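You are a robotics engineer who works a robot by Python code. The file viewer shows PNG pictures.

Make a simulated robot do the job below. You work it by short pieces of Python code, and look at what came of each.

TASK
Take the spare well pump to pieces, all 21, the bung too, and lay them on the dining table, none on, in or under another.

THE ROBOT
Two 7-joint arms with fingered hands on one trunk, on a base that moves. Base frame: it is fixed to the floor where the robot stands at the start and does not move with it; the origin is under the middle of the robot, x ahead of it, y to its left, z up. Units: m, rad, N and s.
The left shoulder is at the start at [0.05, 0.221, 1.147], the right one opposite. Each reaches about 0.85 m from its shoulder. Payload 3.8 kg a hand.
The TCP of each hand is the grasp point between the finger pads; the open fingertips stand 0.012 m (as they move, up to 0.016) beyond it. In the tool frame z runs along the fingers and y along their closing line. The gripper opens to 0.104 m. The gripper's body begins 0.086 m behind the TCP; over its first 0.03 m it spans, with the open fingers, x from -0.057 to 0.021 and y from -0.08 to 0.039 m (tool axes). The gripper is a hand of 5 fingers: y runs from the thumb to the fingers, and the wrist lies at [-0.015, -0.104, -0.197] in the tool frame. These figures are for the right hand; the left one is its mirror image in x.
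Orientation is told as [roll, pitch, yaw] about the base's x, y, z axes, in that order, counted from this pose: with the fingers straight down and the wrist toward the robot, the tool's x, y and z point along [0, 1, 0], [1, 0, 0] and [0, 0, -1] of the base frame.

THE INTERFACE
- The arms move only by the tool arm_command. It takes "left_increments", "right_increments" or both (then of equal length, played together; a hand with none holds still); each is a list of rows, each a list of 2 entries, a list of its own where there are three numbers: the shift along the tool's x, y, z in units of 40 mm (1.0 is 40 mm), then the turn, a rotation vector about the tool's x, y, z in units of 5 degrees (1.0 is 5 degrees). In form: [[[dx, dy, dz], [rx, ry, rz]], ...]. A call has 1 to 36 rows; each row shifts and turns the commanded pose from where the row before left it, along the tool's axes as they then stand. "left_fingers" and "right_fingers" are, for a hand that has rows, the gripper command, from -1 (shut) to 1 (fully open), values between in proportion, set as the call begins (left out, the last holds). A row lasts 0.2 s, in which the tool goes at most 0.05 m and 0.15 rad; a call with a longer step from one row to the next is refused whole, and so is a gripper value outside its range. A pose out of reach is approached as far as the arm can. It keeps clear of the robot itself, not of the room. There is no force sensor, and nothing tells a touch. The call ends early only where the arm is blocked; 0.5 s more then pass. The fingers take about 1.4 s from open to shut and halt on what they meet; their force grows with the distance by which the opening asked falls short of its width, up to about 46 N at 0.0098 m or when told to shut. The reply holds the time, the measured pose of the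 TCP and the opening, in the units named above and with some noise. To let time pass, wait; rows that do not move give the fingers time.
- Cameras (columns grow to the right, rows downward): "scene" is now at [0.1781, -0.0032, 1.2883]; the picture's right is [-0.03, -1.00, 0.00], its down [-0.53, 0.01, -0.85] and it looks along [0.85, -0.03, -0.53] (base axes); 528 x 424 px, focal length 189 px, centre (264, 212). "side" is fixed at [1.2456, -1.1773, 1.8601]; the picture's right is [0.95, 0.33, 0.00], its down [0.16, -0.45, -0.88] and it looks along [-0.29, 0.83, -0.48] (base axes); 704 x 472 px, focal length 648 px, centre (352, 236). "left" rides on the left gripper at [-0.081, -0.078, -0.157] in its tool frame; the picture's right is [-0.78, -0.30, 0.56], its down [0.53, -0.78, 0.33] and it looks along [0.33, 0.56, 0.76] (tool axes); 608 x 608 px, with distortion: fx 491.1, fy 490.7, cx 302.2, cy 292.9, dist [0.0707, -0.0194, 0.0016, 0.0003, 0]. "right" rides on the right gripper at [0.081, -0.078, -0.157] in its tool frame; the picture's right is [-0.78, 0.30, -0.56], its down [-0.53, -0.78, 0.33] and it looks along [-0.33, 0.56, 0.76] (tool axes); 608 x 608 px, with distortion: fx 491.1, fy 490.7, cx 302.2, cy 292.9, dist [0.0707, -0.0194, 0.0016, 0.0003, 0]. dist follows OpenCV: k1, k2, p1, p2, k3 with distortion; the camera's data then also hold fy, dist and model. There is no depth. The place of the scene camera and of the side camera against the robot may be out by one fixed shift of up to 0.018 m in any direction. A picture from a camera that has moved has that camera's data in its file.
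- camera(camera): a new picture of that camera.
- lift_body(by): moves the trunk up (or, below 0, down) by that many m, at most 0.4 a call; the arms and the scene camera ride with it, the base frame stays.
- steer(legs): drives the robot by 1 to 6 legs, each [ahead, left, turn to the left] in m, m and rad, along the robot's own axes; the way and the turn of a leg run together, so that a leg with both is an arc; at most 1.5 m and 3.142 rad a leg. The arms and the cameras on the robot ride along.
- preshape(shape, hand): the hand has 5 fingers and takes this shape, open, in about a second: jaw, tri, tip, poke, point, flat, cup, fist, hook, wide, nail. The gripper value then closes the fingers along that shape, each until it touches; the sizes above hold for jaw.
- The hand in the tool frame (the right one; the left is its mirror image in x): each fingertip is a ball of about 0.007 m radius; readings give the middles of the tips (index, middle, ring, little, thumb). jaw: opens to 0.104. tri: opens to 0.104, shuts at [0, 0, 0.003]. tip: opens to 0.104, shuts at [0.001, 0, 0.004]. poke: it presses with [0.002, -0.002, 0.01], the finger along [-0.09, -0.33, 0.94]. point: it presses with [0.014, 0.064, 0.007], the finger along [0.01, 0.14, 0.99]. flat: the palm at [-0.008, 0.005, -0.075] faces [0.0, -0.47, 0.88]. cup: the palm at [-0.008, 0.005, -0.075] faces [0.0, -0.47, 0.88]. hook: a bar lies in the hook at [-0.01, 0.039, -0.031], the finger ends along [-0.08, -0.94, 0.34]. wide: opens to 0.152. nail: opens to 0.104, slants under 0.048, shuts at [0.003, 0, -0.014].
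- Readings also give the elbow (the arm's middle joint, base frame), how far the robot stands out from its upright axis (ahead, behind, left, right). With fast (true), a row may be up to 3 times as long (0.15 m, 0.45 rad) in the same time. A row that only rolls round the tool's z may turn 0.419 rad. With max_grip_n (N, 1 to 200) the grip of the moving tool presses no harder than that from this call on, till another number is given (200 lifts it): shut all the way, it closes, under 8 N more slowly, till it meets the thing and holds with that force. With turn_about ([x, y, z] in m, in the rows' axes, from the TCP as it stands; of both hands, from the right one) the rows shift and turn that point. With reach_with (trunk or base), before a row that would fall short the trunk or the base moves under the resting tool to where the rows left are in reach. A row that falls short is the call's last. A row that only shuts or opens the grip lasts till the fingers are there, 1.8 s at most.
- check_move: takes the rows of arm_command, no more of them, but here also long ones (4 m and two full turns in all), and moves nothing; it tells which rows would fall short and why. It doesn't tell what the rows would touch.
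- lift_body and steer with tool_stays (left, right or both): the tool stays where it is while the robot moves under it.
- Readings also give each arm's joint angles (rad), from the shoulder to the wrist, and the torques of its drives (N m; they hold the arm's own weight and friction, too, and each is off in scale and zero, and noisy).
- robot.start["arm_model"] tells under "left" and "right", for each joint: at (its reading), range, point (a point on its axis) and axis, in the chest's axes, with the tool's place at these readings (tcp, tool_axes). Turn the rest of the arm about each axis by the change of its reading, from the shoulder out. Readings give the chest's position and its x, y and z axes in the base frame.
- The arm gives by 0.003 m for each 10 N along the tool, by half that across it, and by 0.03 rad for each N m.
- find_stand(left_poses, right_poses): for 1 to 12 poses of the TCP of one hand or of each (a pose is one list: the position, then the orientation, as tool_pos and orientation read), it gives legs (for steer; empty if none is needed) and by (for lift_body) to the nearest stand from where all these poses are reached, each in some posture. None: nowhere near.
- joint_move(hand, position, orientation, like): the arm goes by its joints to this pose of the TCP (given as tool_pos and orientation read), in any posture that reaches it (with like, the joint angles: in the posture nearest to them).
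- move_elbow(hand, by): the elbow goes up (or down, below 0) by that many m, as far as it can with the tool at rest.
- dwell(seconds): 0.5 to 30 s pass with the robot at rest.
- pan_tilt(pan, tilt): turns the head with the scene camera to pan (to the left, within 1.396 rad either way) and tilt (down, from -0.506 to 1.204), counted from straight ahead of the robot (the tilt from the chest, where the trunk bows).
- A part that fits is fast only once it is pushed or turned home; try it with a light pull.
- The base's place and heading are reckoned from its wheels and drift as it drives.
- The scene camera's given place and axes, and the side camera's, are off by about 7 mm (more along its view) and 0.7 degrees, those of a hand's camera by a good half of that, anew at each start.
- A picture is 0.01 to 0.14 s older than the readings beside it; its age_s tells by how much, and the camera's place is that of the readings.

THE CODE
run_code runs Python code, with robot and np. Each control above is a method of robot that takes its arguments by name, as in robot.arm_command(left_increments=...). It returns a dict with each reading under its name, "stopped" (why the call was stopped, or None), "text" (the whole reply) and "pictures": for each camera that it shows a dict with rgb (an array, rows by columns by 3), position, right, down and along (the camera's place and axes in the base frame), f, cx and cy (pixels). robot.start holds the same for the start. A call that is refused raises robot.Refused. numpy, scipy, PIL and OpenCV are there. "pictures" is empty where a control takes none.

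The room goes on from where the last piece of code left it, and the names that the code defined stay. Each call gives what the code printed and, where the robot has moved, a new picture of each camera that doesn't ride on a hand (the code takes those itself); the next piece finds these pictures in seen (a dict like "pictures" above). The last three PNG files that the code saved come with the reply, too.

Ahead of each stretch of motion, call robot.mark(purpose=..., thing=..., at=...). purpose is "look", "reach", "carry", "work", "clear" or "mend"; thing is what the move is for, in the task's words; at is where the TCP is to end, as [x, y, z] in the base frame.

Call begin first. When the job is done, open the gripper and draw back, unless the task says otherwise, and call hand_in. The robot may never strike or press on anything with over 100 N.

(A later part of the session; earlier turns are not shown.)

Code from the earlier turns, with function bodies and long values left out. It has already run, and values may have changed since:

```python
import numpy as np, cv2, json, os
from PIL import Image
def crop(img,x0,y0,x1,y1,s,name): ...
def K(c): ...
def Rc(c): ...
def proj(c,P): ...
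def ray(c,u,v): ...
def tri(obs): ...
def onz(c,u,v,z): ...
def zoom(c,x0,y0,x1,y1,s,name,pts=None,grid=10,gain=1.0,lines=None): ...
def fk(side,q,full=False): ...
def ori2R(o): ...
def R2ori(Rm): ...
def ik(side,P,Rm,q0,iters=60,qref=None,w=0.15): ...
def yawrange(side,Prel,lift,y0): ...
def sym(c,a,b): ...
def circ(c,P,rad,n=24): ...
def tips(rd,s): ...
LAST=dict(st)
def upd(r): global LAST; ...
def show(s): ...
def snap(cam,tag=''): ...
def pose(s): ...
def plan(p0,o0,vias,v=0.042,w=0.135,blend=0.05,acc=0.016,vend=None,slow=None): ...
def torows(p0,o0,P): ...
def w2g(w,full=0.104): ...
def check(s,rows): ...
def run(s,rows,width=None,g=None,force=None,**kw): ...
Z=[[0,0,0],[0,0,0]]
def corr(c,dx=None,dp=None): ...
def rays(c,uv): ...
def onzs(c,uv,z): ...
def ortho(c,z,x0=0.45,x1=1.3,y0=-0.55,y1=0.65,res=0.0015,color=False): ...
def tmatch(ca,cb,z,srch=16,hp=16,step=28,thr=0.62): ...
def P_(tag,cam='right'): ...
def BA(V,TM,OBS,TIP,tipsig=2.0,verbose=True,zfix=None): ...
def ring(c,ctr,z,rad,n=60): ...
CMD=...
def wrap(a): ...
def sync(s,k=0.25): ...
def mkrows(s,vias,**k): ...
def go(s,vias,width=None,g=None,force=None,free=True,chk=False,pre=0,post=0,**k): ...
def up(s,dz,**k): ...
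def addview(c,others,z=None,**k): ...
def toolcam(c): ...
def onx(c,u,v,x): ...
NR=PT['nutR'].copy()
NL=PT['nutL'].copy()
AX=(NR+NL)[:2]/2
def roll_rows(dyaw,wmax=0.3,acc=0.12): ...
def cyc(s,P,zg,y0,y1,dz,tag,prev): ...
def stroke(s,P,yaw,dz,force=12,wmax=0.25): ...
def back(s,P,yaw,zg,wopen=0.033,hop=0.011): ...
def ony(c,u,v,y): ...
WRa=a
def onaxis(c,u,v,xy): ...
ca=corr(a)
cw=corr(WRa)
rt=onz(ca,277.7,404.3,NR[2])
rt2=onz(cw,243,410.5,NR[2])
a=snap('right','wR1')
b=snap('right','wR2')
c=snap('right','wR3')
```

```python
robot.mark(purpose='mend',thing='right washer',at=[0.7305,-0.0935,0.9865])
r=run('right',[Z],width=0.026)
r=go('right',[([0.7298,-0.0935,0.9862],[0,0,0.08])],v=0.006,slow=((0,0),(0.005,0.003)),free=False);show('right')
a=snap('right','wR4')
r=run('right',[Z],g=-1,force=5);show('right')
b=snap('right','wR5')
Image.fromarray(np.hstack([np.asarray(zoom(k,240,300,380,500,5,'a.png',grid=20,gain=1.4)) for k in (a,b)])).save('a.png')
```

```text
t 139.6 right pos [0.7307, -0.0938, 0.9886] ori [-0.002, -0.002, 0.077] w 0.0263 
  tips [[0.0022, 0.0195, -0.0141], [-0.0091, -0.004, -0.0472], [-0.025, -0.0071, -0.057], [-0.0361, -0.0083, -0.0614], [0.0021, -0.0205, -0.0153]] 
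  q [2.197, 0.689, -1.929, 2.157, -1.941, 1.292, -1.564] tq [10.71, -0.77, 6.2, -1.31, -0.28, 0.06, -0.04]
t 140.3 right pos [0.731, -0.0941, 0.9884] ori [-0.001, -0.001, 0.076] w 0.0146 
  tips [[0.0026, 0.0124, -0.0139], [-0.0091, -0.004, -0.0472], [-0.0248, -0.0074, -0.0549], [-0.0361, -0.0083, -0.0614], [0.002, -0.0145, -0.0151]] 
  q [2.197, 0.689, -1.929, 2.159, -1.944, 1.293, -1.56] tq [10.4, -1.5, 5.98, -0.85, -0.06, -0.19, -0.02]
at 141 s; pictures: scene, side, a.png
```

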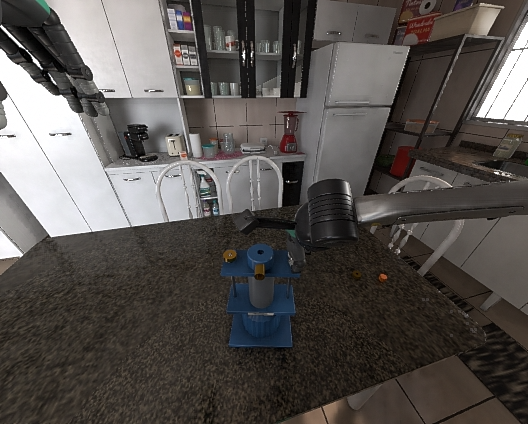

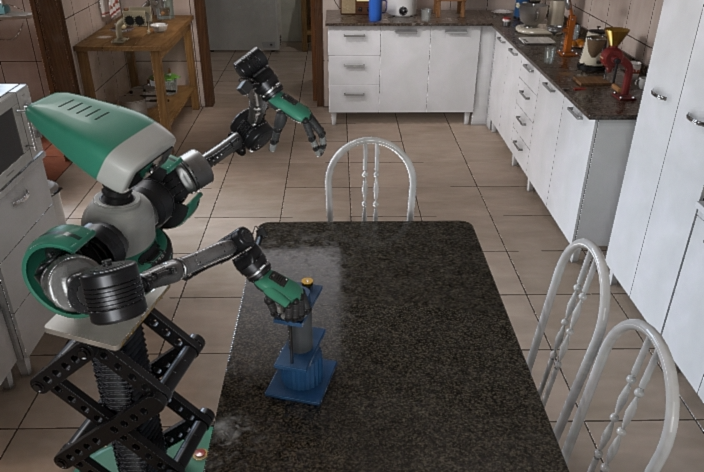

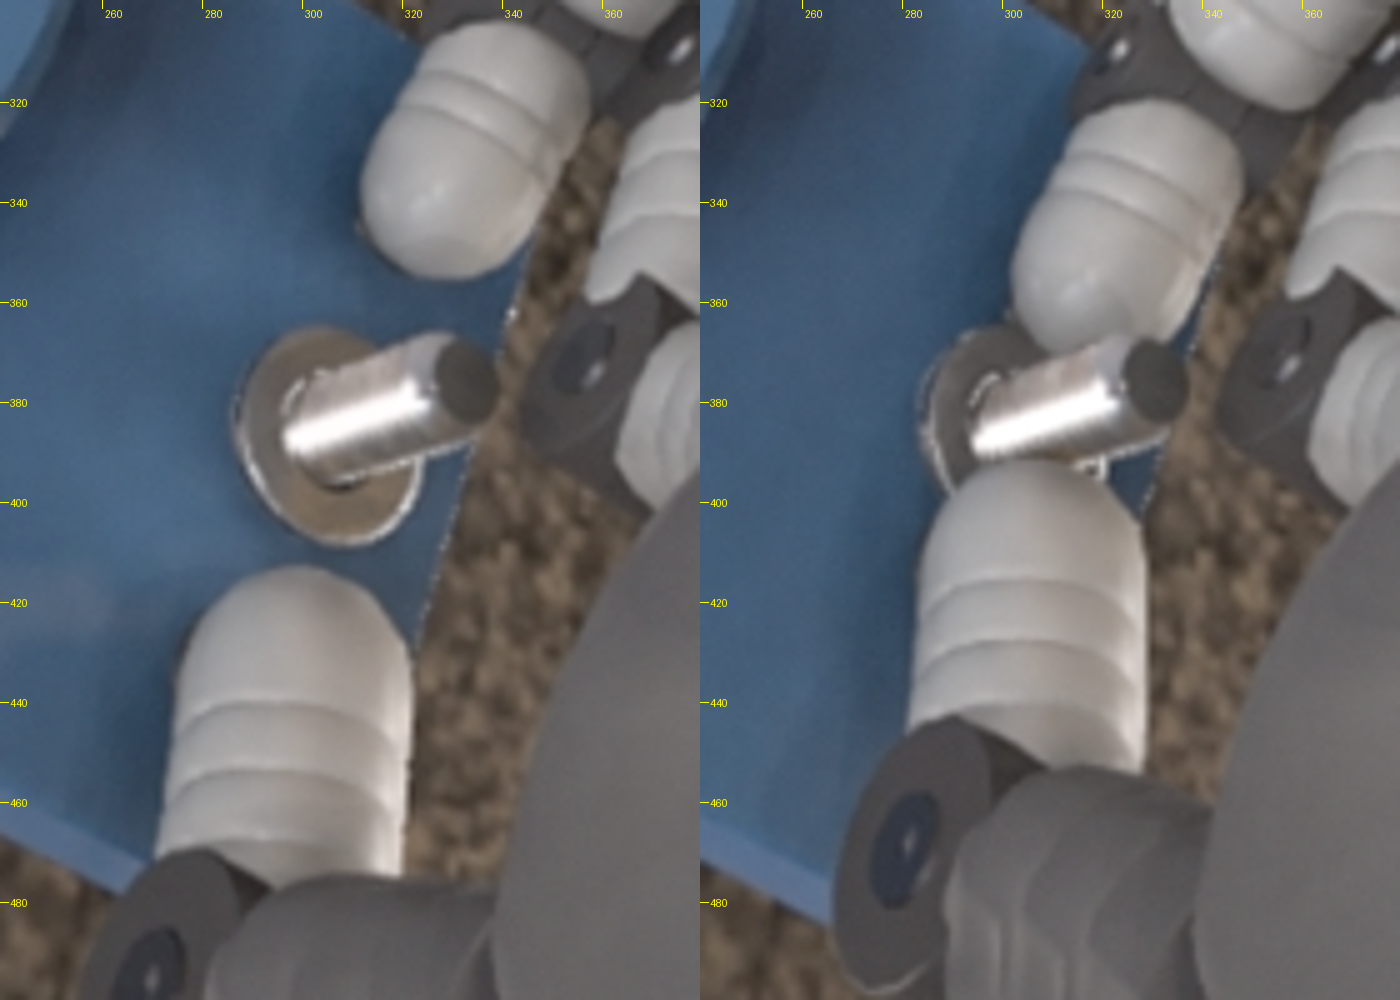

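```python
robot.mark(purpose='carry',thing='right washer',at=[0.915,-0.255,0.76])
r=up('right',0.036,v=0.007,slow=((0.005,0.004),(0,0)),free=False);show('right')
c=snap('right','wR6')
zoom(c,200,300,400,500,5,'a.png',grid=20,gain=1.4)
```

```text
t 142.8 right pos [0.7303, -0.0943, 1.0236] ori [-0.001, -0.002, 0.084] w 0.0042 
  tips [[0.0025, 0.0086, -0.0123], [-0.0091, -0.0034, -0.0564], [-0.0247, -0.006, -0.063], [-0.0361, -0.0067, -0.0683], [0.0015, -0.0111, -0.014]] 
  q [2.244, 0.703, -1.873, 2.142, -1.857, 1.328, -1.625] tq [12.67, -0.5, 7.81, -2.4, -0.63, 0.03, 0.0]
at 143 s; pictures: scene, side, a.png
```

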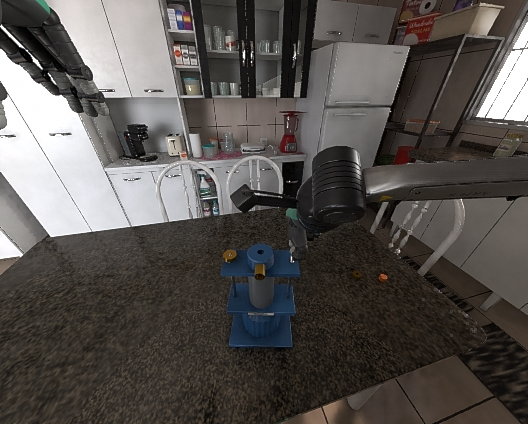

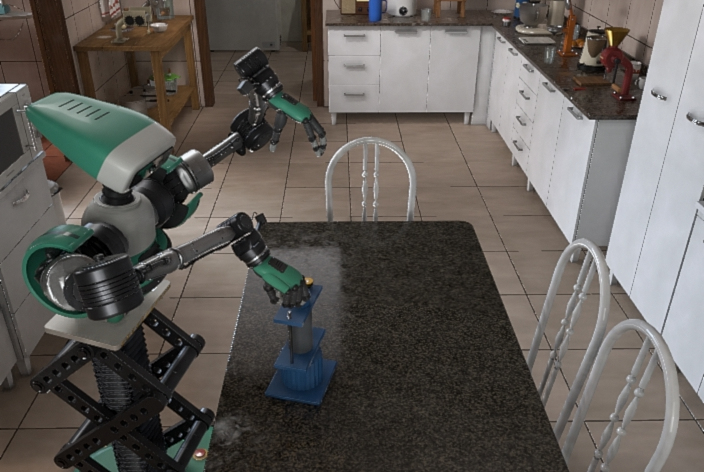

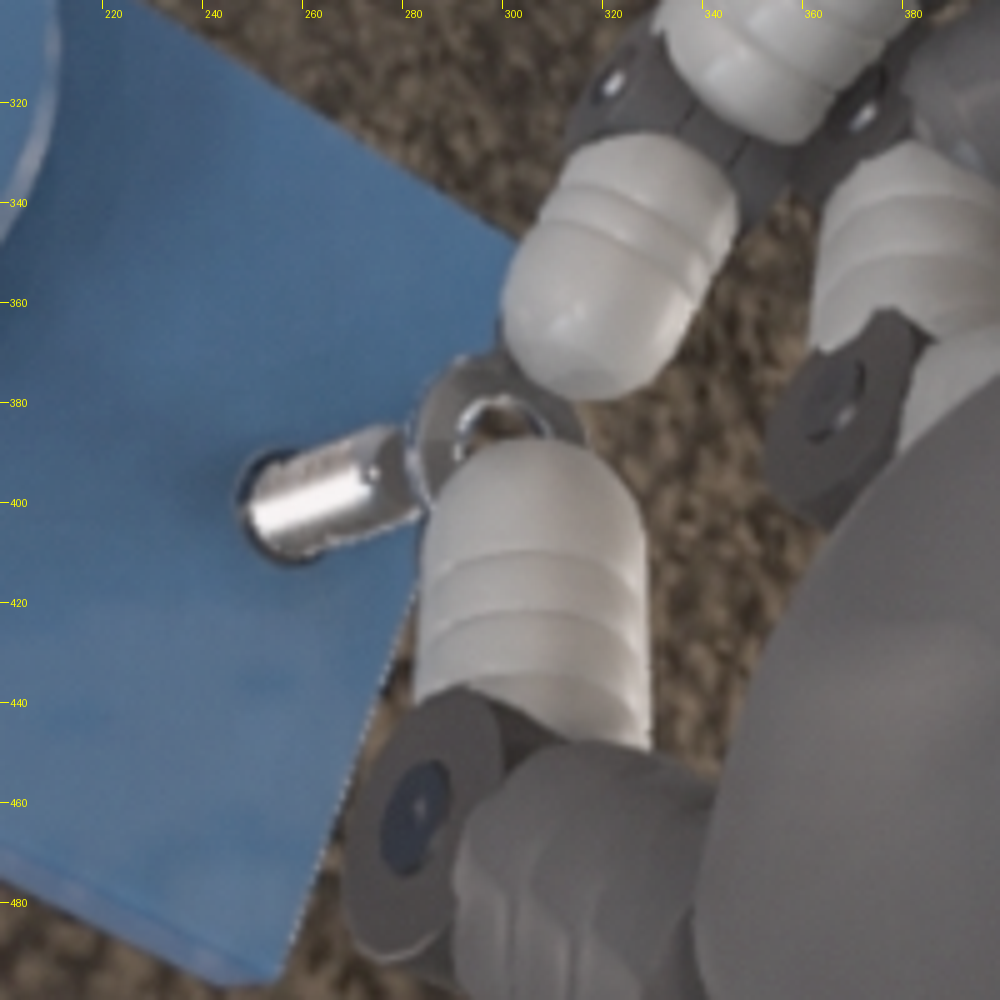

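```python
sync('right',0.5)
r=go('right',[([0.76,-0.16,1.04],None),([0.88,-0.255,0.99],[0,0,0.1]),([0.905,-0.26,0.84],None),([0.905,-0.26,0.7555],None)],chk=True,v=0.034,acc=0.01,blend=0.06,slow=((0,0),(0.008,0.004)),free=False);show('right')
a=snap('right','wR7')
robot.mark(purpose='clear',thing='right washer',at=[0.86,-0.30,0.95])
r=run('right',[Z],width=0.032)
r=up('right',0.05,slow=((0.004,0.005),(0,0)));show('right')
b=snap('right','wR8')
Image.fromarray(np.hstack([np.asarray(zoom(k,200,300,380,500,4,'a.png',grid=20,gain=1.5)) for k in (a,b)])).save('a.png')
```

```text
t 147.0 right pos [0.9047, -0.2618, 0.7555] ori [0.0, -0.001, 0.096] w 0.0042 
  tips [[0.0025, 0.0086, -0.0123], [-0.0085, -0.0025, -0.0563], [-0.0248, -0.0057, -0.0637], [-0.0373, -0.0053, -0.0688], [0.0015, -0.0111, -0.014]] 
  q [1.672, 0.78, -2.1, 1.431, -2.231, 0.604, -1.963] tq [15.51, 0.07, 7.71, -0.42, -0.38, -0.34, 0.14]
t 150.8 right pos [0.9049, -0.2593, 0.8051] ori [0.0, -0.003, 0.096] w 0.0332 
  tips [[0.0019, 0.0231, -0.0147], [-0.0087, -0.0041, -0.0473], [-0.0249, -0.0066, -0.0544], [-0.0352, -0.0087, -0.0608], [0.002, -0.0248, -0.015]] 
  q [1.787, 0.831, -2.105, 1.524, -2.142, 0.675, -2.03] tq [15.82, 0.0, 7.99, -0.47, -0.27, -0.28, 0.03]
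at 151 s; pictures: scene, side, a.png
```

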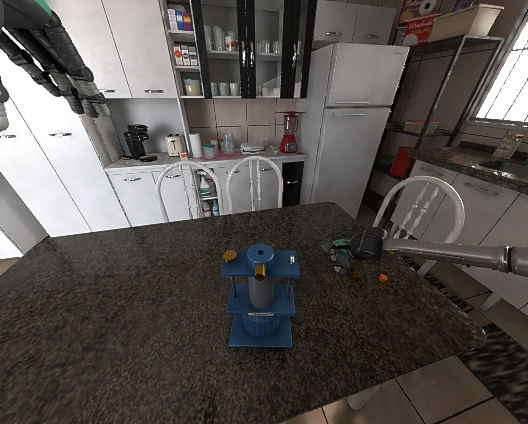

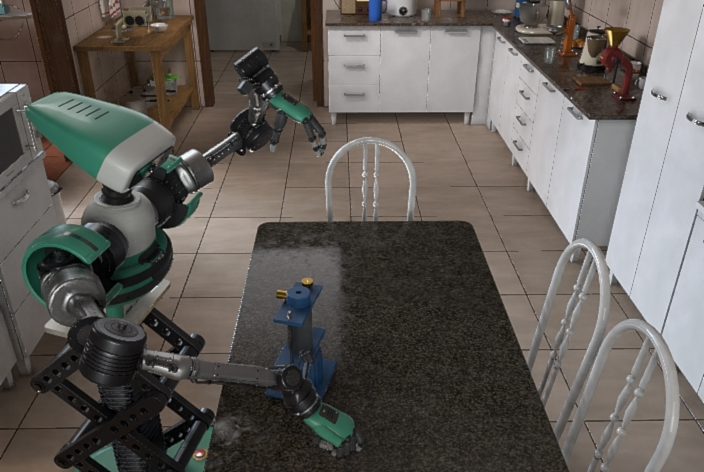

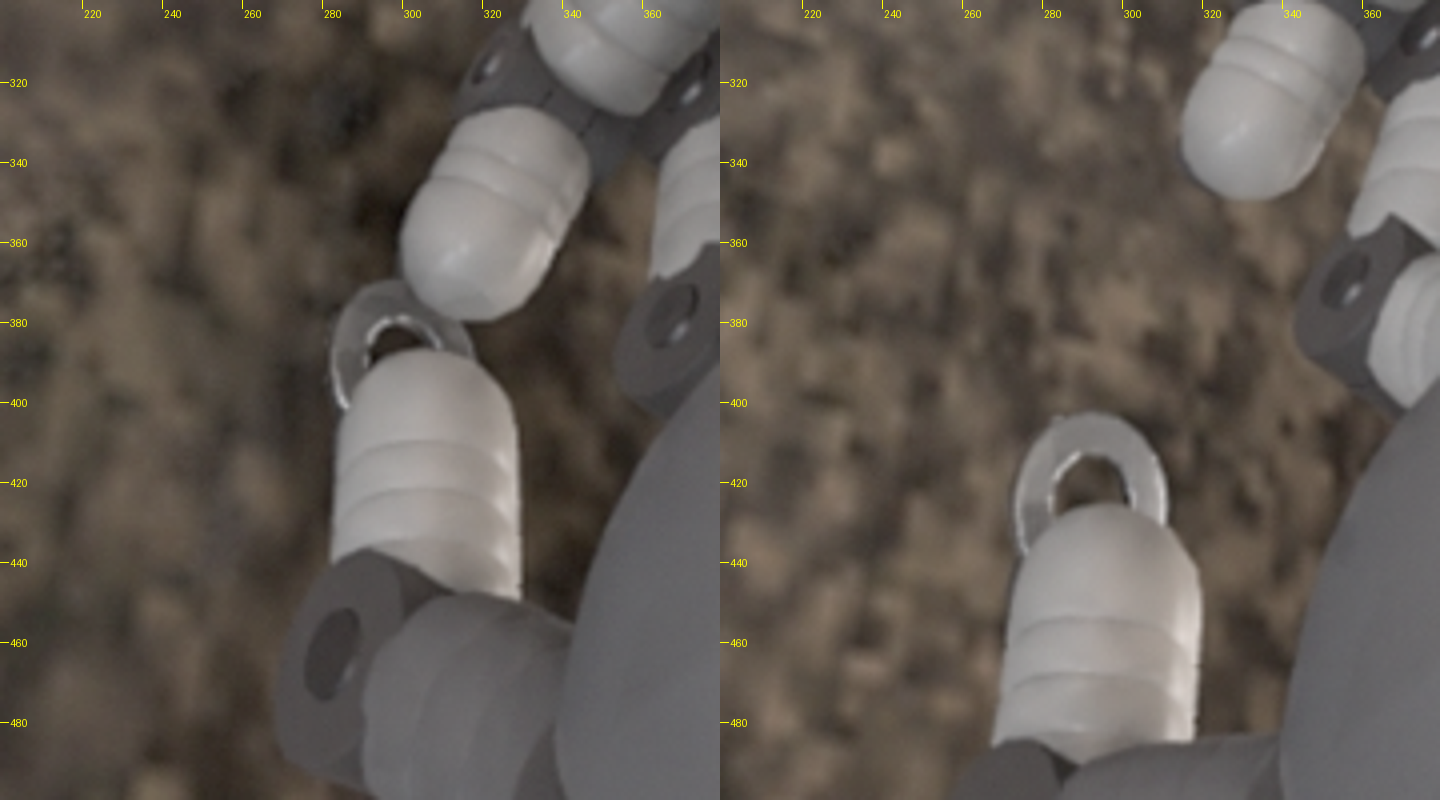

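```python
b2=snap('right','wR9')
tc=toolcam(b2)
def ring3(c,ctr,n,rad,N=60):
    n=np.array(n,float);n/=np.linalg.norm(n);a=np.cross(n,[0,1,0.1]);a/=np.linalg.norm(a);b=np.cross(n,a);t=np.linspace(0,2*np.pi,N)
    return proj(c,np.array(ctr)+rad*(np.outer(np.cos(t),a)+np.outer(np.sin(t),b)))
ctr=onx(tc,292,424,0.0015);print(ctr)
ta=toolcam(P_('wR4'));c4=onx(ta,305,387,0.0015);print('on plate',c4)
im1=zoom(b2,255,385,330,460,10,'a.png',grid=10,gain=1.5,lines=[ring3(tc,ctr,[0,0,1],0.008),ring3(tc,ctr,[0,0,1],0.0042)])
im2=zoom(b2,255,385,330,460,10,'a.png',grid=10,gain=1.5,lines=[ring3(tc,ctr,[0,-0.25,1],0.008),ring3(tc,ctr,[0,-0.25,1],0.0042)])
Image.fromarray(np.hstack([np.asarray(im1),np.asarray(im2)])).save('a.png')
zoom(snap('side'),330,425,380,472,16,'b.png',gain=1.7)
```

```text
[ 0.0015 -0.0133 -0.0068]
on plate [ 0.0015  0.0005 -0.008 ]
at 151 s; pictures: a.png, b.png
```

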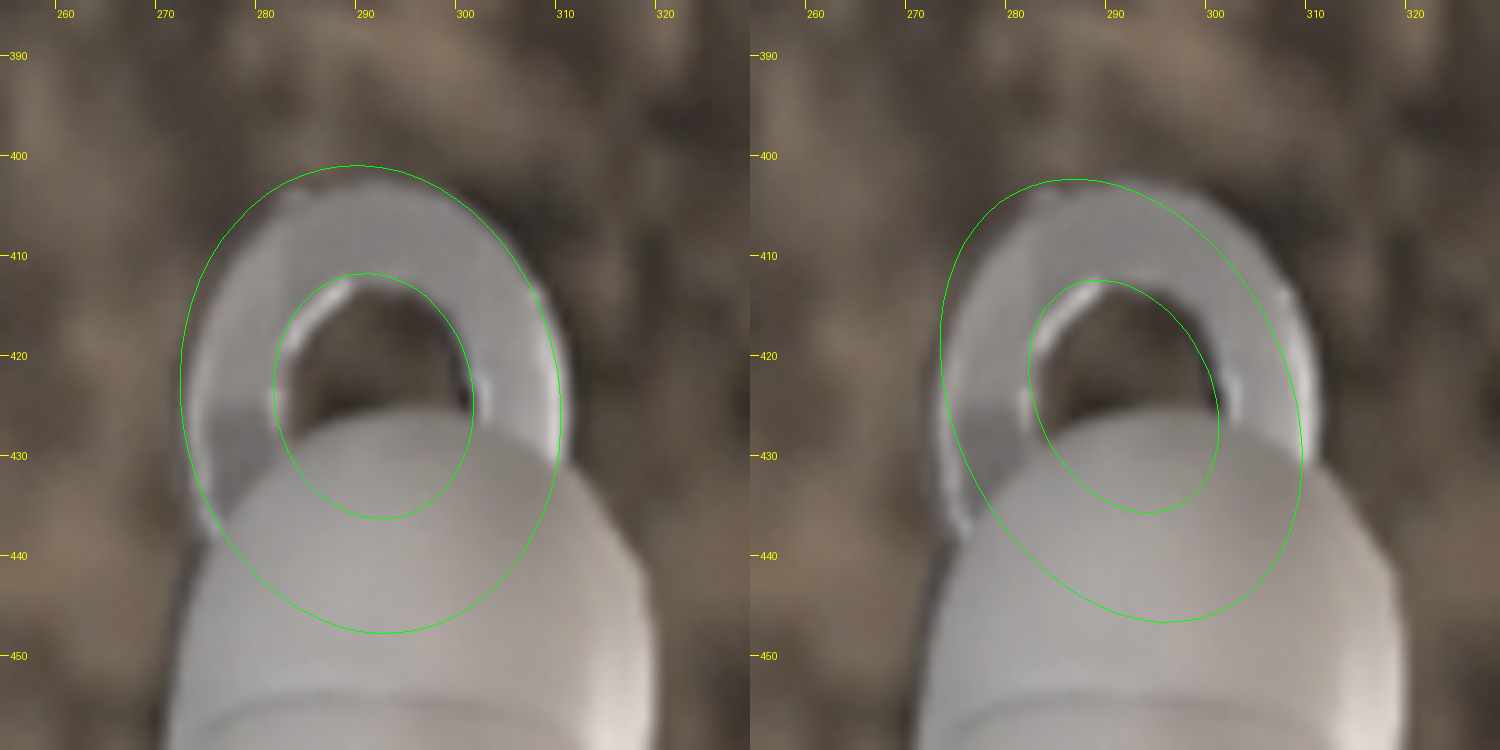

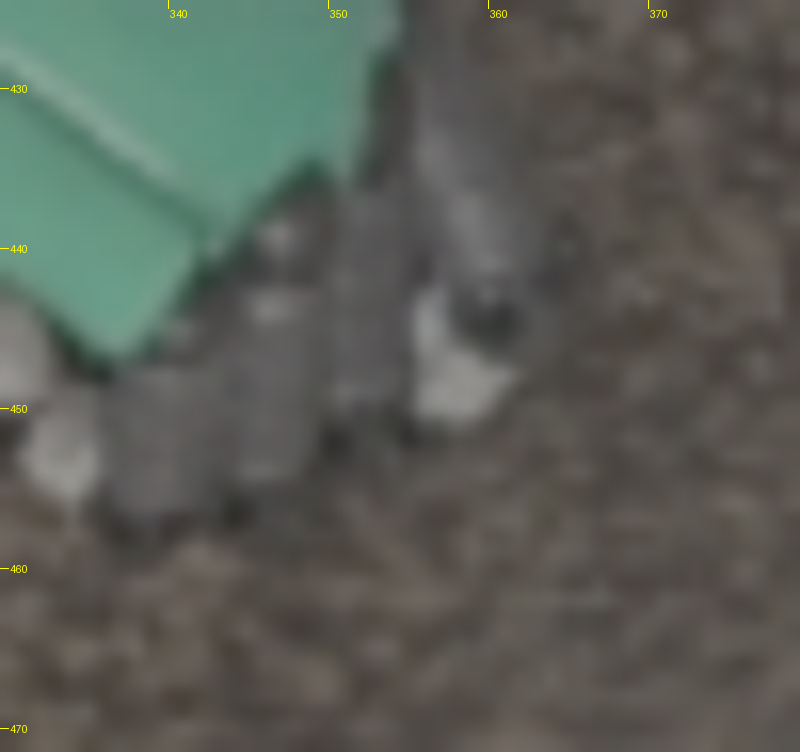

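```python
robot.mark(purpose='mend',thing='right washer',at=[0.905,-0.26,0.752])
r=go('right',[([0.912,-0.26,0.785],None),([0.912,-0.26,0.7505],None)],slow=((0,0),(0.009,0.004)),free=False);show('right')
a=snap('right','wR10')
r=go('right',[([0.903,-0.261,0.7505],None)],v=0.004,width=0.042,free=False);show('right')
b=snap('right','wR11')
Image.fromarray(np.hstack([np.asarray(zoom(k,220,320,380,520,4.5,'a.png',grid=20,gain=1.5)) for k in (a,b)])).save('a.png')
```

```text
t 152.5 right pos [0.9118, -0.2603, 0.7528] ori [0.002, -0.004, 0.095] w 0.0327 
  tips [[0.0019, 0.0231, -0.0147], [-0.0087, -0.0041, -0.0473], [-0.0249, -0.0066, -0.0544], [-0.0352, -0.0087, -0.0608], [0.0016, -0.0239, -0.0152]] 
  q [1.662, 0.756, -2.101, 1.386, -2.21, 0.585, -1.979] tq [13.38, 0.08, 5.6, 0.4, -0.14, -0.03, 0.07]
pose error [0.0002 0.0006 0.0037] [ 0.     -0.0012 -0.003 ]
t 153.7 right pos [0.9032, -0.2604, 0.7542] ori [0.0, -0.002, 0.096] w 0.0418 
  tips [[0.0017, 0.026, -0.0144], [-0.0084, -0.0033, -0.0498], [-0.0253, -0.0074, -0.0578], [-0.0357, -0.0078, -0.0642], [0.0003, -0.0285, -0.0149]] 
  q [1.665, 0.78, -2.1, 1.433, -2.241, 0.6, -1.953] tq [13.27, 0.66, 6.24, -0.66, -0.17, -0.19, 0.01]
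at 154 s; pictures: scene, side, a.png
```

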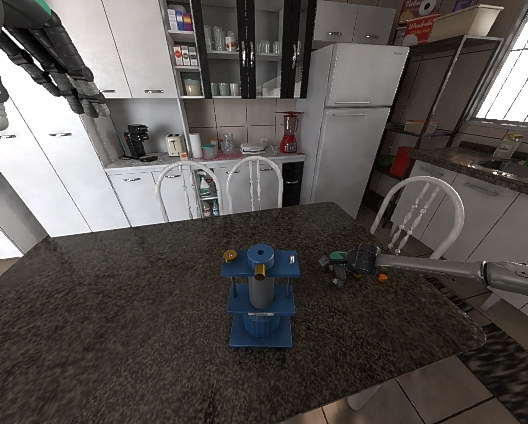

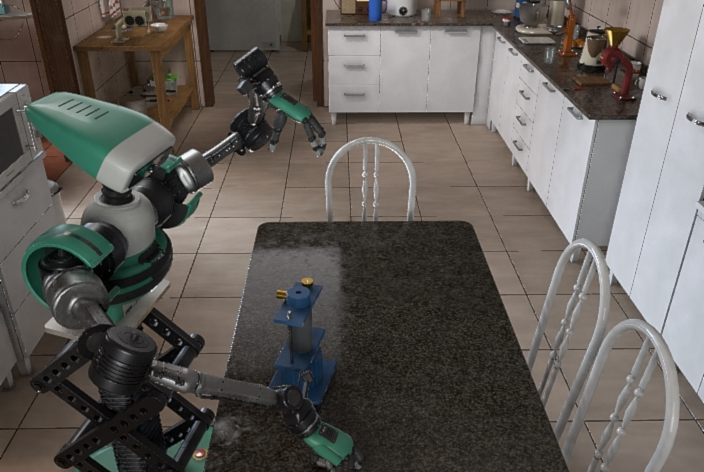

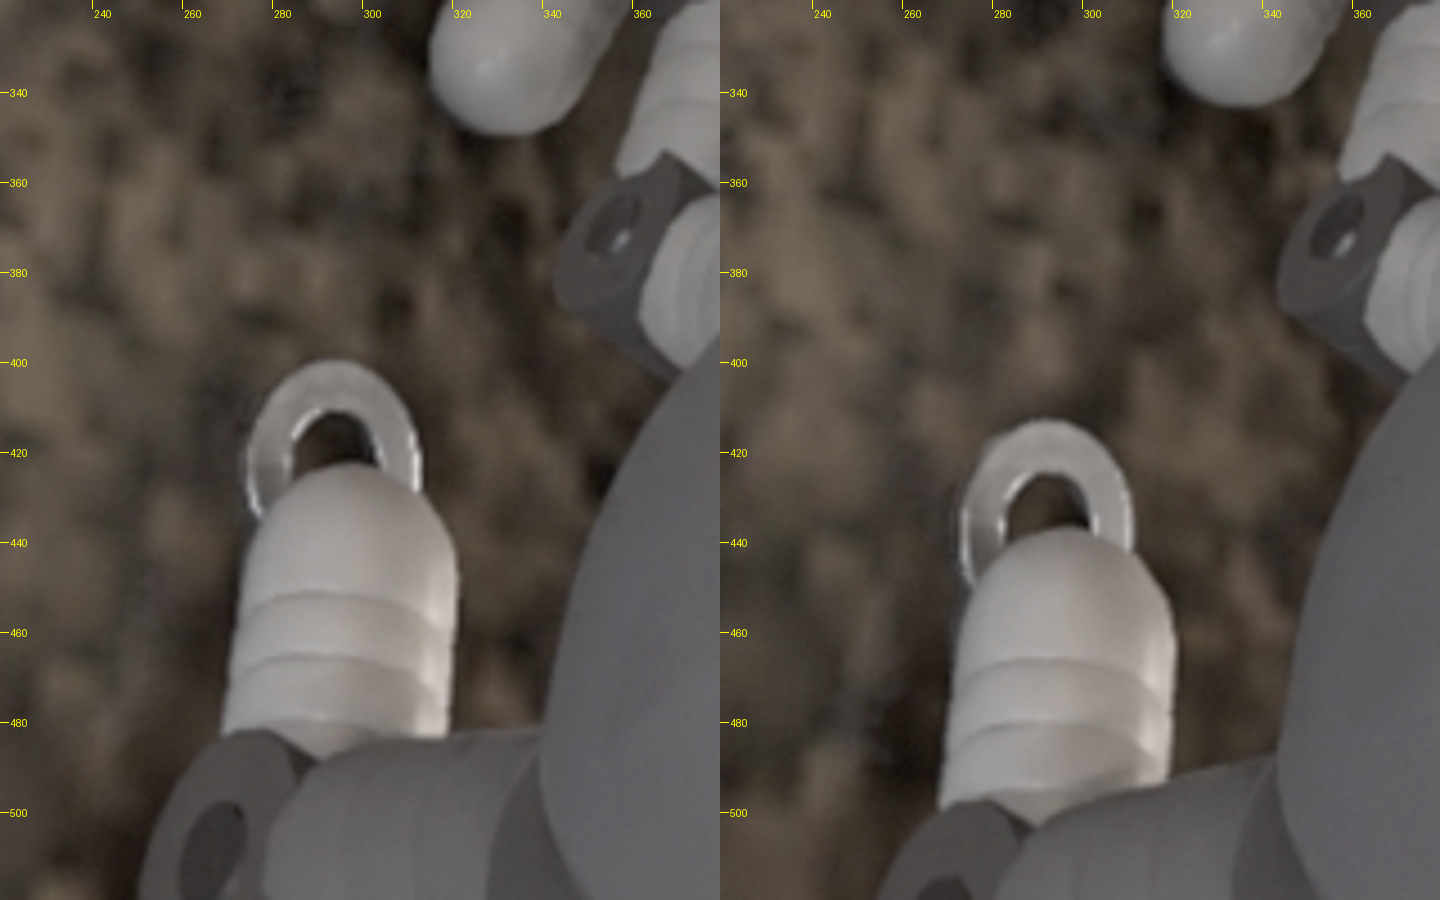

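```python
r=go('right',[([0.903,-0.261,0.7565],None)],v=0.004,width=0.056,free=False);show('right')
a=snap('right','wR12')
Image.fromarray(np.hstack([np.asarray(zoom(k,200,320,380,560,4,'a.png',grid=20,gain=1.5)) for k in (b,a)])).save('a.png')
```

```text
pose error [0.0014 0.0021 0.005 ] [ 0.002  -0.0063 -0.003 ]
t 154.9 right pos [0.9044, -0.2589, 0.7615] ori [0.002, -0.007, 0.096] w 0.0584 
  tips [[-0.0005, 0.0402, -0.006], [-0.0094, -0.0028, -0.0475], [-0.025, -0.0077, -0.0546], [-0.0365, -0.0079, -0.0618], [0.0002, -0.0377, -0.0062]] 
  q [1.682, 0.791, -2.096, 1.45, -2.236, 0.613, -1.96] tq [9.81, 0.16, 2.82, 0.0, 0.23, 0.51, -0.12]
at 156 s; pictures: scene, side, a.png
```

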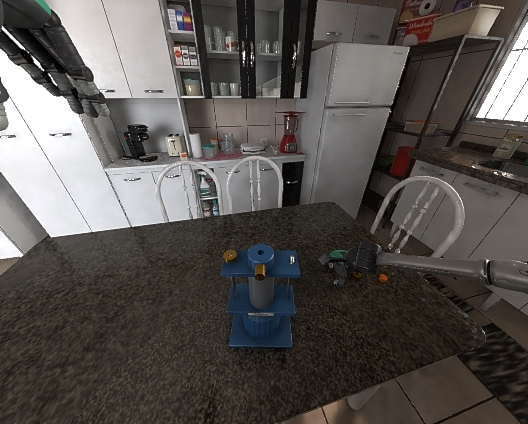

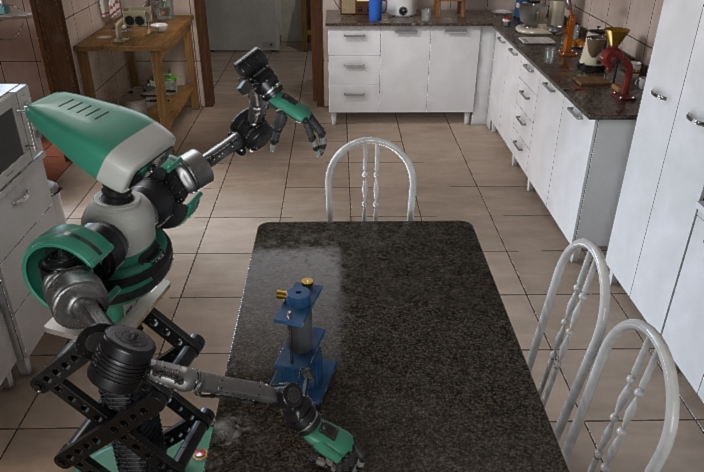

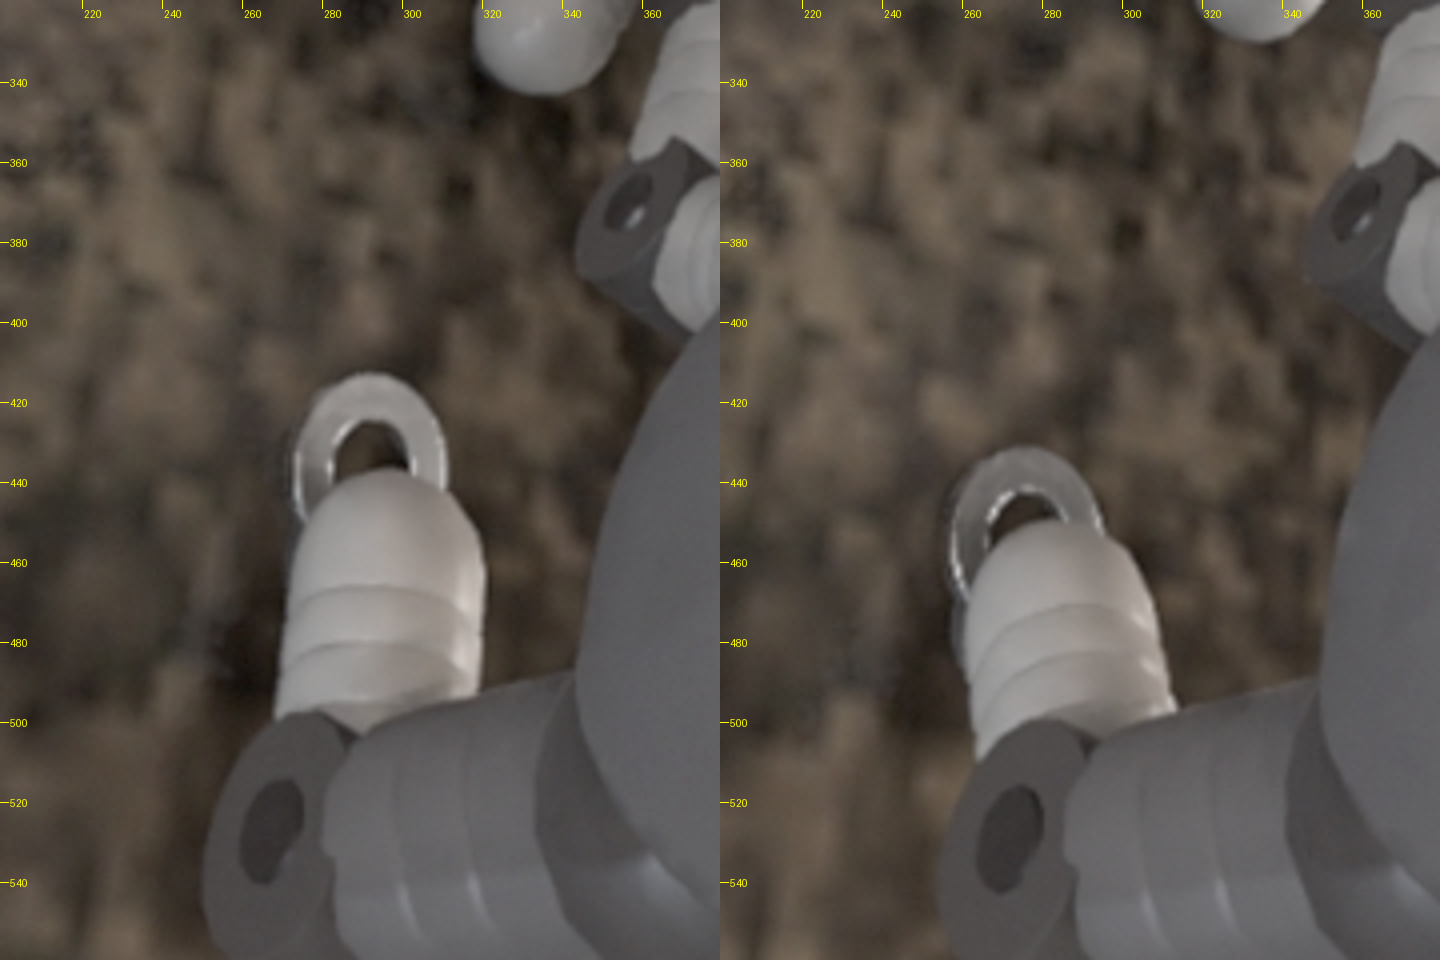

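```python
r=go('right',[([0.903,-0.261,0.7705],None)],v=0.008,width=0.072,free=False);show('right')
a=snap('right','wR13')
r=up('right',0.008,v=0.004);show('right')
b=snap('right','wR14')
Image.fromarray(np.hstack([np.asarray(zoom(k,180,340,360,580,4,'a.png',grid=20,gain=1.5)) for k in (a,b)])).save('a.png')
```

```text
t 157.5 right pos [0.9024, -0.2615, 0.7729] ori [0.002, -0.008, 0.096] w 0.0794 
  tips [[0.0019, 0.0417, 0.0056], [-0.0094, -0.0028, -0.0475], [-0.025, -0.0077, -0.0546], [-0.0365, -0.0079, -0.0618], [0.0012, -0.0439, 0.0033]] 
  q [1.703, 0.81, -2.093, 1.478, -2.229, 0.63, -1.967] tq [13.88, 0.01, 6.3, -0.63, -0.17, -0.24, 0.01]
t 158.8 right pos [0.9035, -0.2606, 0.7783] ori [-0.001, 0.002, 0.095] w 0.072 
  tips [[-0.0004, 0.0435, 0.0039], [-0.0094, -0.0028, -0.0475], [-0.0241, -0.0069, -0.0565], [-0.0361, -0.0085, -0.0631], [0.0003, -0.0443, 0.0034]] 
  q [1.717, 0.815, -2.093, 1.489, -2.203, 0.644, -1.991] tq [15.65, 0.44, 7.97, -0.06, -0.19, -0.21, 0.0]
at 159 s; pictures: scene, side, a.png
```

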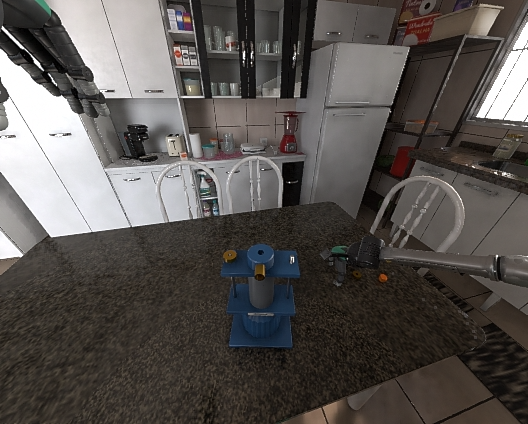

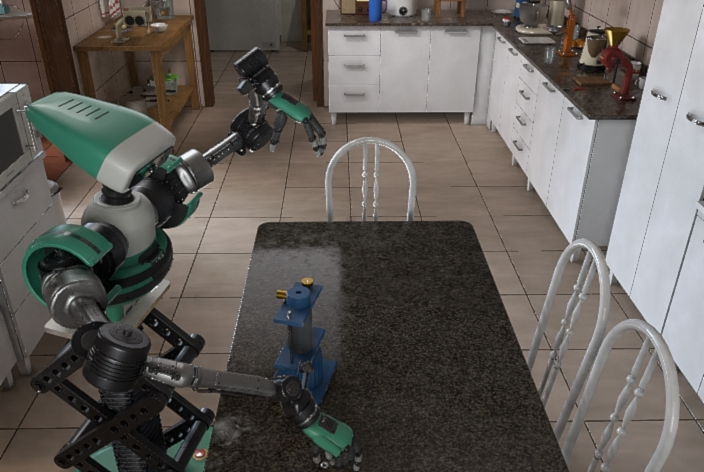

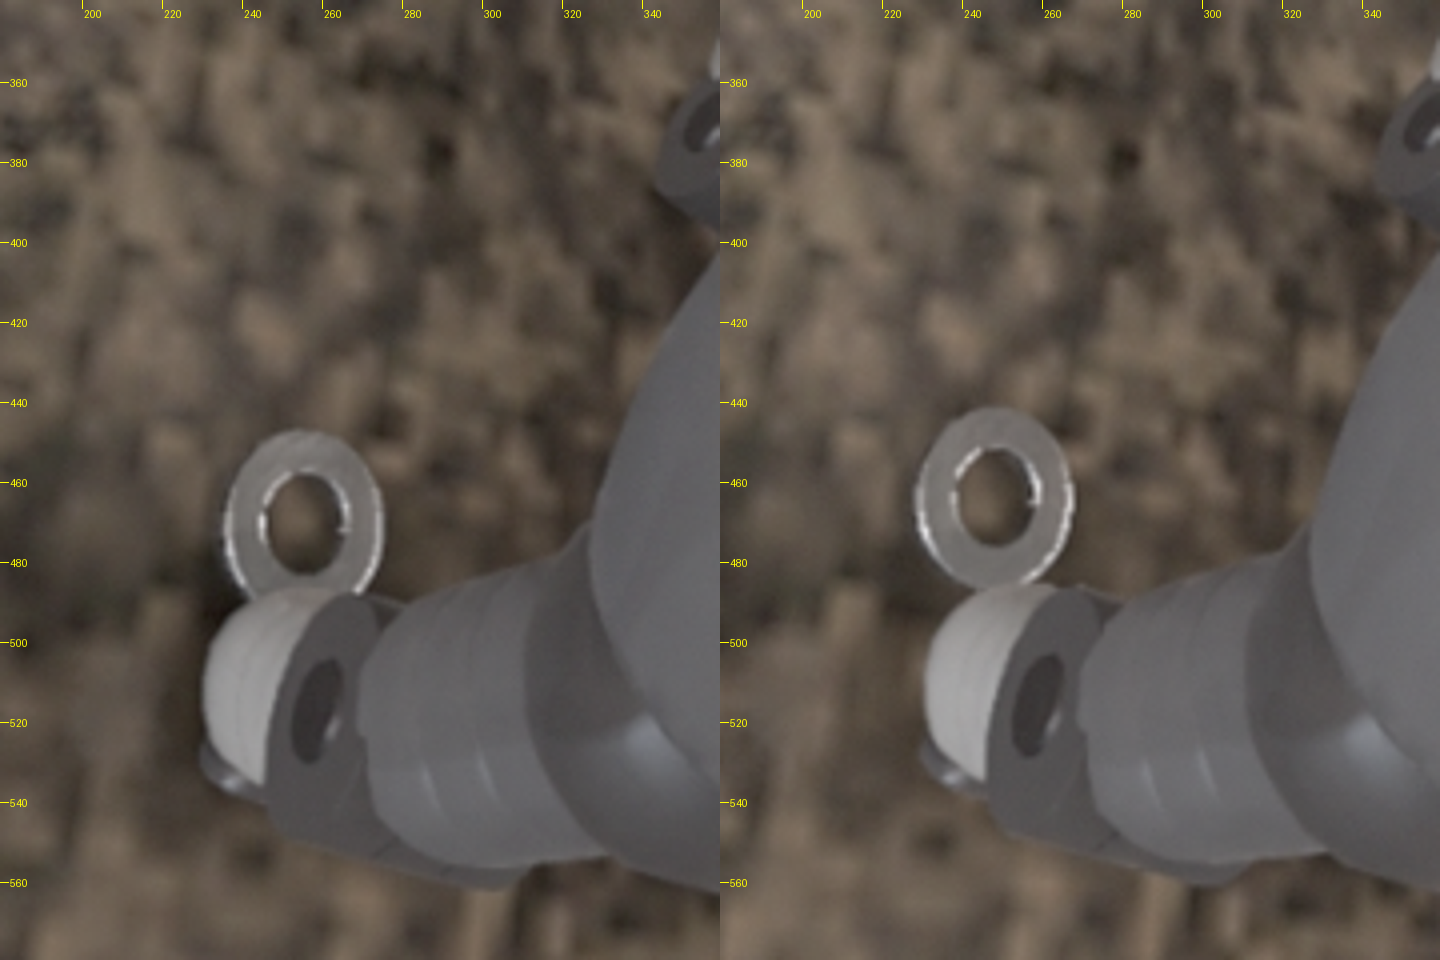

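```python
def go2(vl,vr,wl=None,wr=None,kl={},kr={},force=None):
    Pl=plan(*CMD['left'],vl,**kl);Pr=plan(*CMD['right'],vr,**kr)
    rl=torows(*CMD['left'],Pl);rr=torows(*CMD['right'],Pr);n=max(len(rl),len(rr));rl+=[Z]*(n-len(rl));rr+=[Z]*(n-len(rr))
    assert n<=36,n
    t=robot.check_move(left_increments=rl,right_increments=rr)['text']
    if not t.startswith('every row is in reach'): print(t);raise RuntimeError('not in reach')
    a=dict(left_increments=rl,right_increments=rr)
    if wl is not None:a['left_fingers']=w2g(wl)
    if wr is not None:a['right_fingers']=w2g(wr)
    if force is not None:a['max_grip_n']=force
    r=upd(robot.arm_command(**a))
    for s,P in(('left',Pl),('right',Pr)):
        CMD[s]=[np.array(P[-1][0]),np.array(P[-1][1])]
        e=np.array(LAST[s+'_tool_pos'])-CMD[s][0];eo=wrap(np.array(LAST[s+'_orientation'])-CMD[s][1])
        if np.linalg.norm(e)>0.003 or np.abs(eo).max()>0.02: print(s,'pose error',e,eo)
    if r.get('stopped') or 'short' in r['text']:
        print(r['text']);sync('left',1);sync('right',1);raise RuntimeError('move fell short')
    sync('left');sync('right');return r
PLACED={'bung':(0.90,-0.421),'nutR':(0.905,-0.336),'washerR':tuple(onz(corr(b),248,463.5,0.7626)[:2])};print(PLACED)
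robot.mark(purpose='reach',thing='left thumb nut',at=[NL[0],NL[1],1.015])
r=upd(robot.preshape(shape='tri',hand='left'));sync('left',1.0)
l1=snap('left','l1')
r=go2([([0.70,0.085,1.14],[0,0,-0.45])],[([0.903,-0.262,0.84],None),([0.80,-0.30,1.03],[0,0,0.3])],wl=0.04);show('left')
l2=snap('left','l2')
zoom(l2,0,0,608,608,2,'a.png',grid=20,pts=proj(corr(l2),[NL,NR,[AX[0],AX[1],1.0233]]))
```

```text
{'bung': (0.9, -0.421), 'nutR': (0.905, -0.336), 'washerR': (np.float64(0.8745660199737169), np.float64(-0.26112811506752437))}
t 162.3 left pos [0.701, 0.086, 1.14] ori [0.0, 0.004, -0.446] w 0.0383 
  tips [[-0.0098, 0.0269, 0.0041], [0.0087, 0.026, 0.0037], [0.0252, -0.0073, -0.0552], [0.0364, -0.0085, -0.0616], [0.0002, -0.0279, 0.0025]] 
  q [1.866, 0.948, -1.148, 2.019, 1.564, -1.468, 0.543] tq [12.0, -1.34, 7.37, -1.41, -0.37, 0.65, 0.1]
at 162 s; pictures: scene, side, a.png
```

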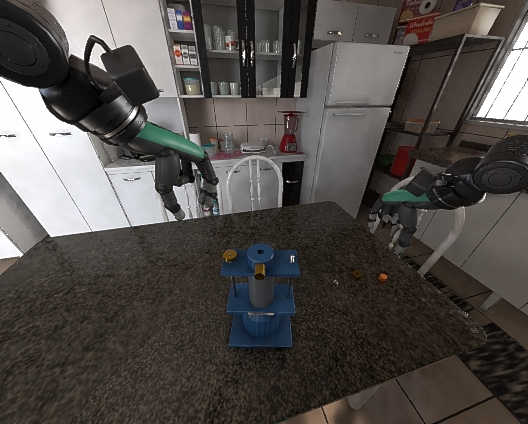

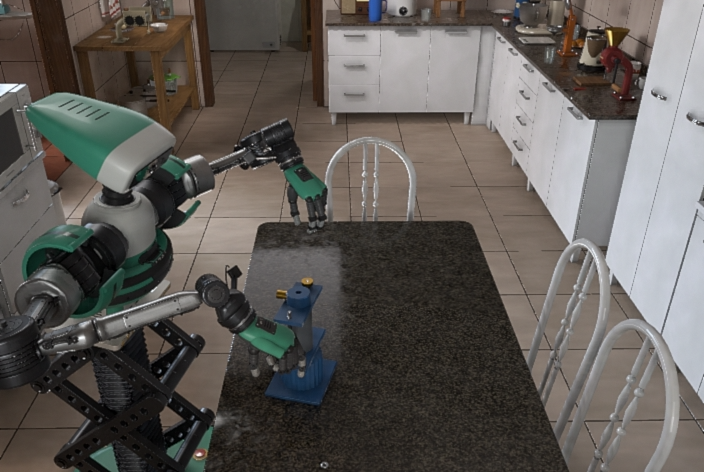

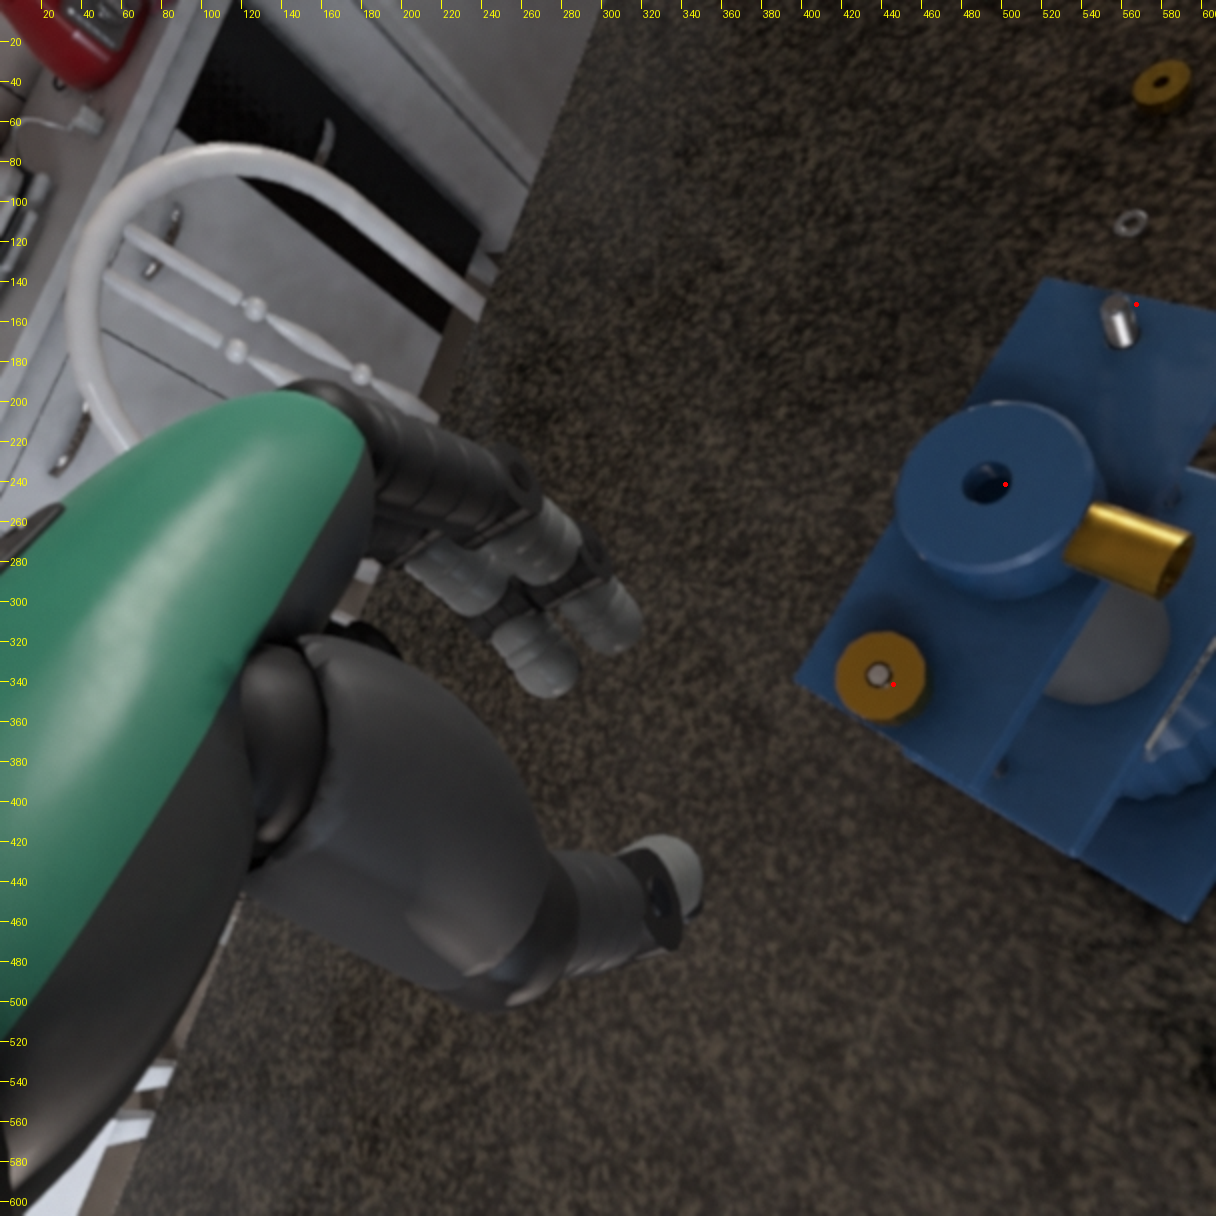

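```python
Chn=np.array(LAST['chest axes']).T;cpn=np.array(LAST['chest position'])
for ys in (np.arange(-0.45,-4.7,-0.4),np.arange(-0.45,2.6,0.4)):
  q=np.array(LAST['left_joint angles'])
  for y in ys:
    q,e=ik('left',Chn.T@(np.array([NL[0],NL[1],1.02])-cpn),Chn.T@ori2R([0,0,y]),q,30,w=0.05)
    P_t,_,ax,pt=fk('left',q,True)
    print(round(y,2),np.round(q,2),round(e,4),'elbow',np.round(Chn@pt[3]+cpn,2))
for y0 in (-2.6,-3.9):
    vias=[([NL[0],NL[1],1.07],[0,0,y0]),([NL[0],NL[1],1.015],None)]
    rows=torows(*CMD['left'],plan(*CMD['left'],vias,w=0.3))
    rows+=roll_rows(1.9-y0,0.4,0.4);print(len(rows),check('left',rows))
```

```text
-0.45 [ 1.68  0.89 -1.32  2.11  1.27 -1.26  0.68] 0.0 elbow [0.46 0.37 1.15]
-0.85 [ 1.64  0.9  -1.28  2.    1.54 -1.16  0.13] 0.0 elbow [0.46 0.38 1.14]
-1.25 [ 1.59  0.84 -1.22  1.84  1.8  -1.24 -0.4 ] 0.0 elbow [0.47 0.36 1.13]
-1.65 [ 1.57  0.72 -1.19  1.65  1.97 -1.44 -0.84] 0.0 elbow [0.5  0.34 1.12]
-2.05 [ 1.6   0.59 -1.21  1.45  2.07 -1.66 -1.22] 0.0 elbow [0.52 0.31 1.13]
-2.45 [ 1.67  0.45 -1.29  1.27  2.12 -1.87 -1.58] 0.0 elbow [0.54 0.27 1.14]
-2.85 [ 1.84  0.34 -1.57  1.15  2.25 -1.98 -2.  ] 0.0035 elbow [0.56 0.24 1.18]
-3.25 [ 2.06  0.2  -1.94  1.11  2.39 -1.98 -2.48] 0.0148 elbow [0.56 0.2  1.24]
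-3.65 [ 2.17  0.11 -2.1   1.16  2.35 -1.98 -2.88] 0.0129 elbow [0.55 0.18 1.26]
-4.05 [ 2.12  0.15 -1.93  1.29  2.05 -1.98 -2.97] 0.0755 elbow [0.55 0.19 1.25]
-4.45 [ 2.08  0.23 -1.81  1.47  1.8  -1.98 -2.97] 0.1582 elbow [0.55 0.21 1.24]
-0.45 [ 1.68  0.89 -1.32  2.11  1.27 -1.26  0.68] 0.0 elbow [0.46 0.37 1.15]
-0.05 [ 1.75  0.8  -1.39  2.14  1.11 -1.47  1.17] 0.0 elbow [0.48 0.36 1.16]
0.35 [ 1.85  0.67 -1.49  2.09  1.1  -1.7   1.6 ] 0.0 elbow [0.51 0.33 1.18]
0.75 [ 1.97  0.52 -1.62  1.97  1.23 -1.86  1.99] 0.0 elbow [0.53 0.29 1.21]
1.15 [ 2.12  0.37 -1.78  1.8   1.48 -1.91  2.35] 0.0 elbow [0.53 0.25 1.25]
1.55 [ 2.22  0.23 -1.94  1.61  1.76 -1.91  2.64] 0.0 elbow [0.54 0.21 1.28]
1.95 [ 2.26  0.13 -2.07  1.42  2.04 -1.93  2.88] 0.0 elbow [0.54 0.18 1.29]
2.35 [ 2.42 -0.08 -2.45  1.25  2.54 -1.82  2.97] 0.0046 elbow [0.52 0.13 1.32]
23 every row is in reach
left fingertips at the last pose, as now bent (base frame): [[0.721, 0.068, 1.011], [0.704, 0.061, 1.011], [0.7, 0.025, 1.07], [0.689, 0.02, 1.077], [0.73, 0.013, 1.012]]
30 left hand would fall short: row 13, 14, 15 (row 13: joint 6, 7 at its end (1 is at the shoulder); short by 0.019 m and 0.209 rad; another posture of the arm reaches the last pose; with reach_with the robot looks for a place from which the rows are in reach)
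left fingertips at the last pose, as now bent (base frame): [[0.721, 0.068, 1.012], [0.704, 0.062, 1.012], [0.699, 0.025, 1.071], [0.688, 0.02, 1.078], [0.73, 0.013, 1.013]]
at 162 s; pictures: scene, side
```

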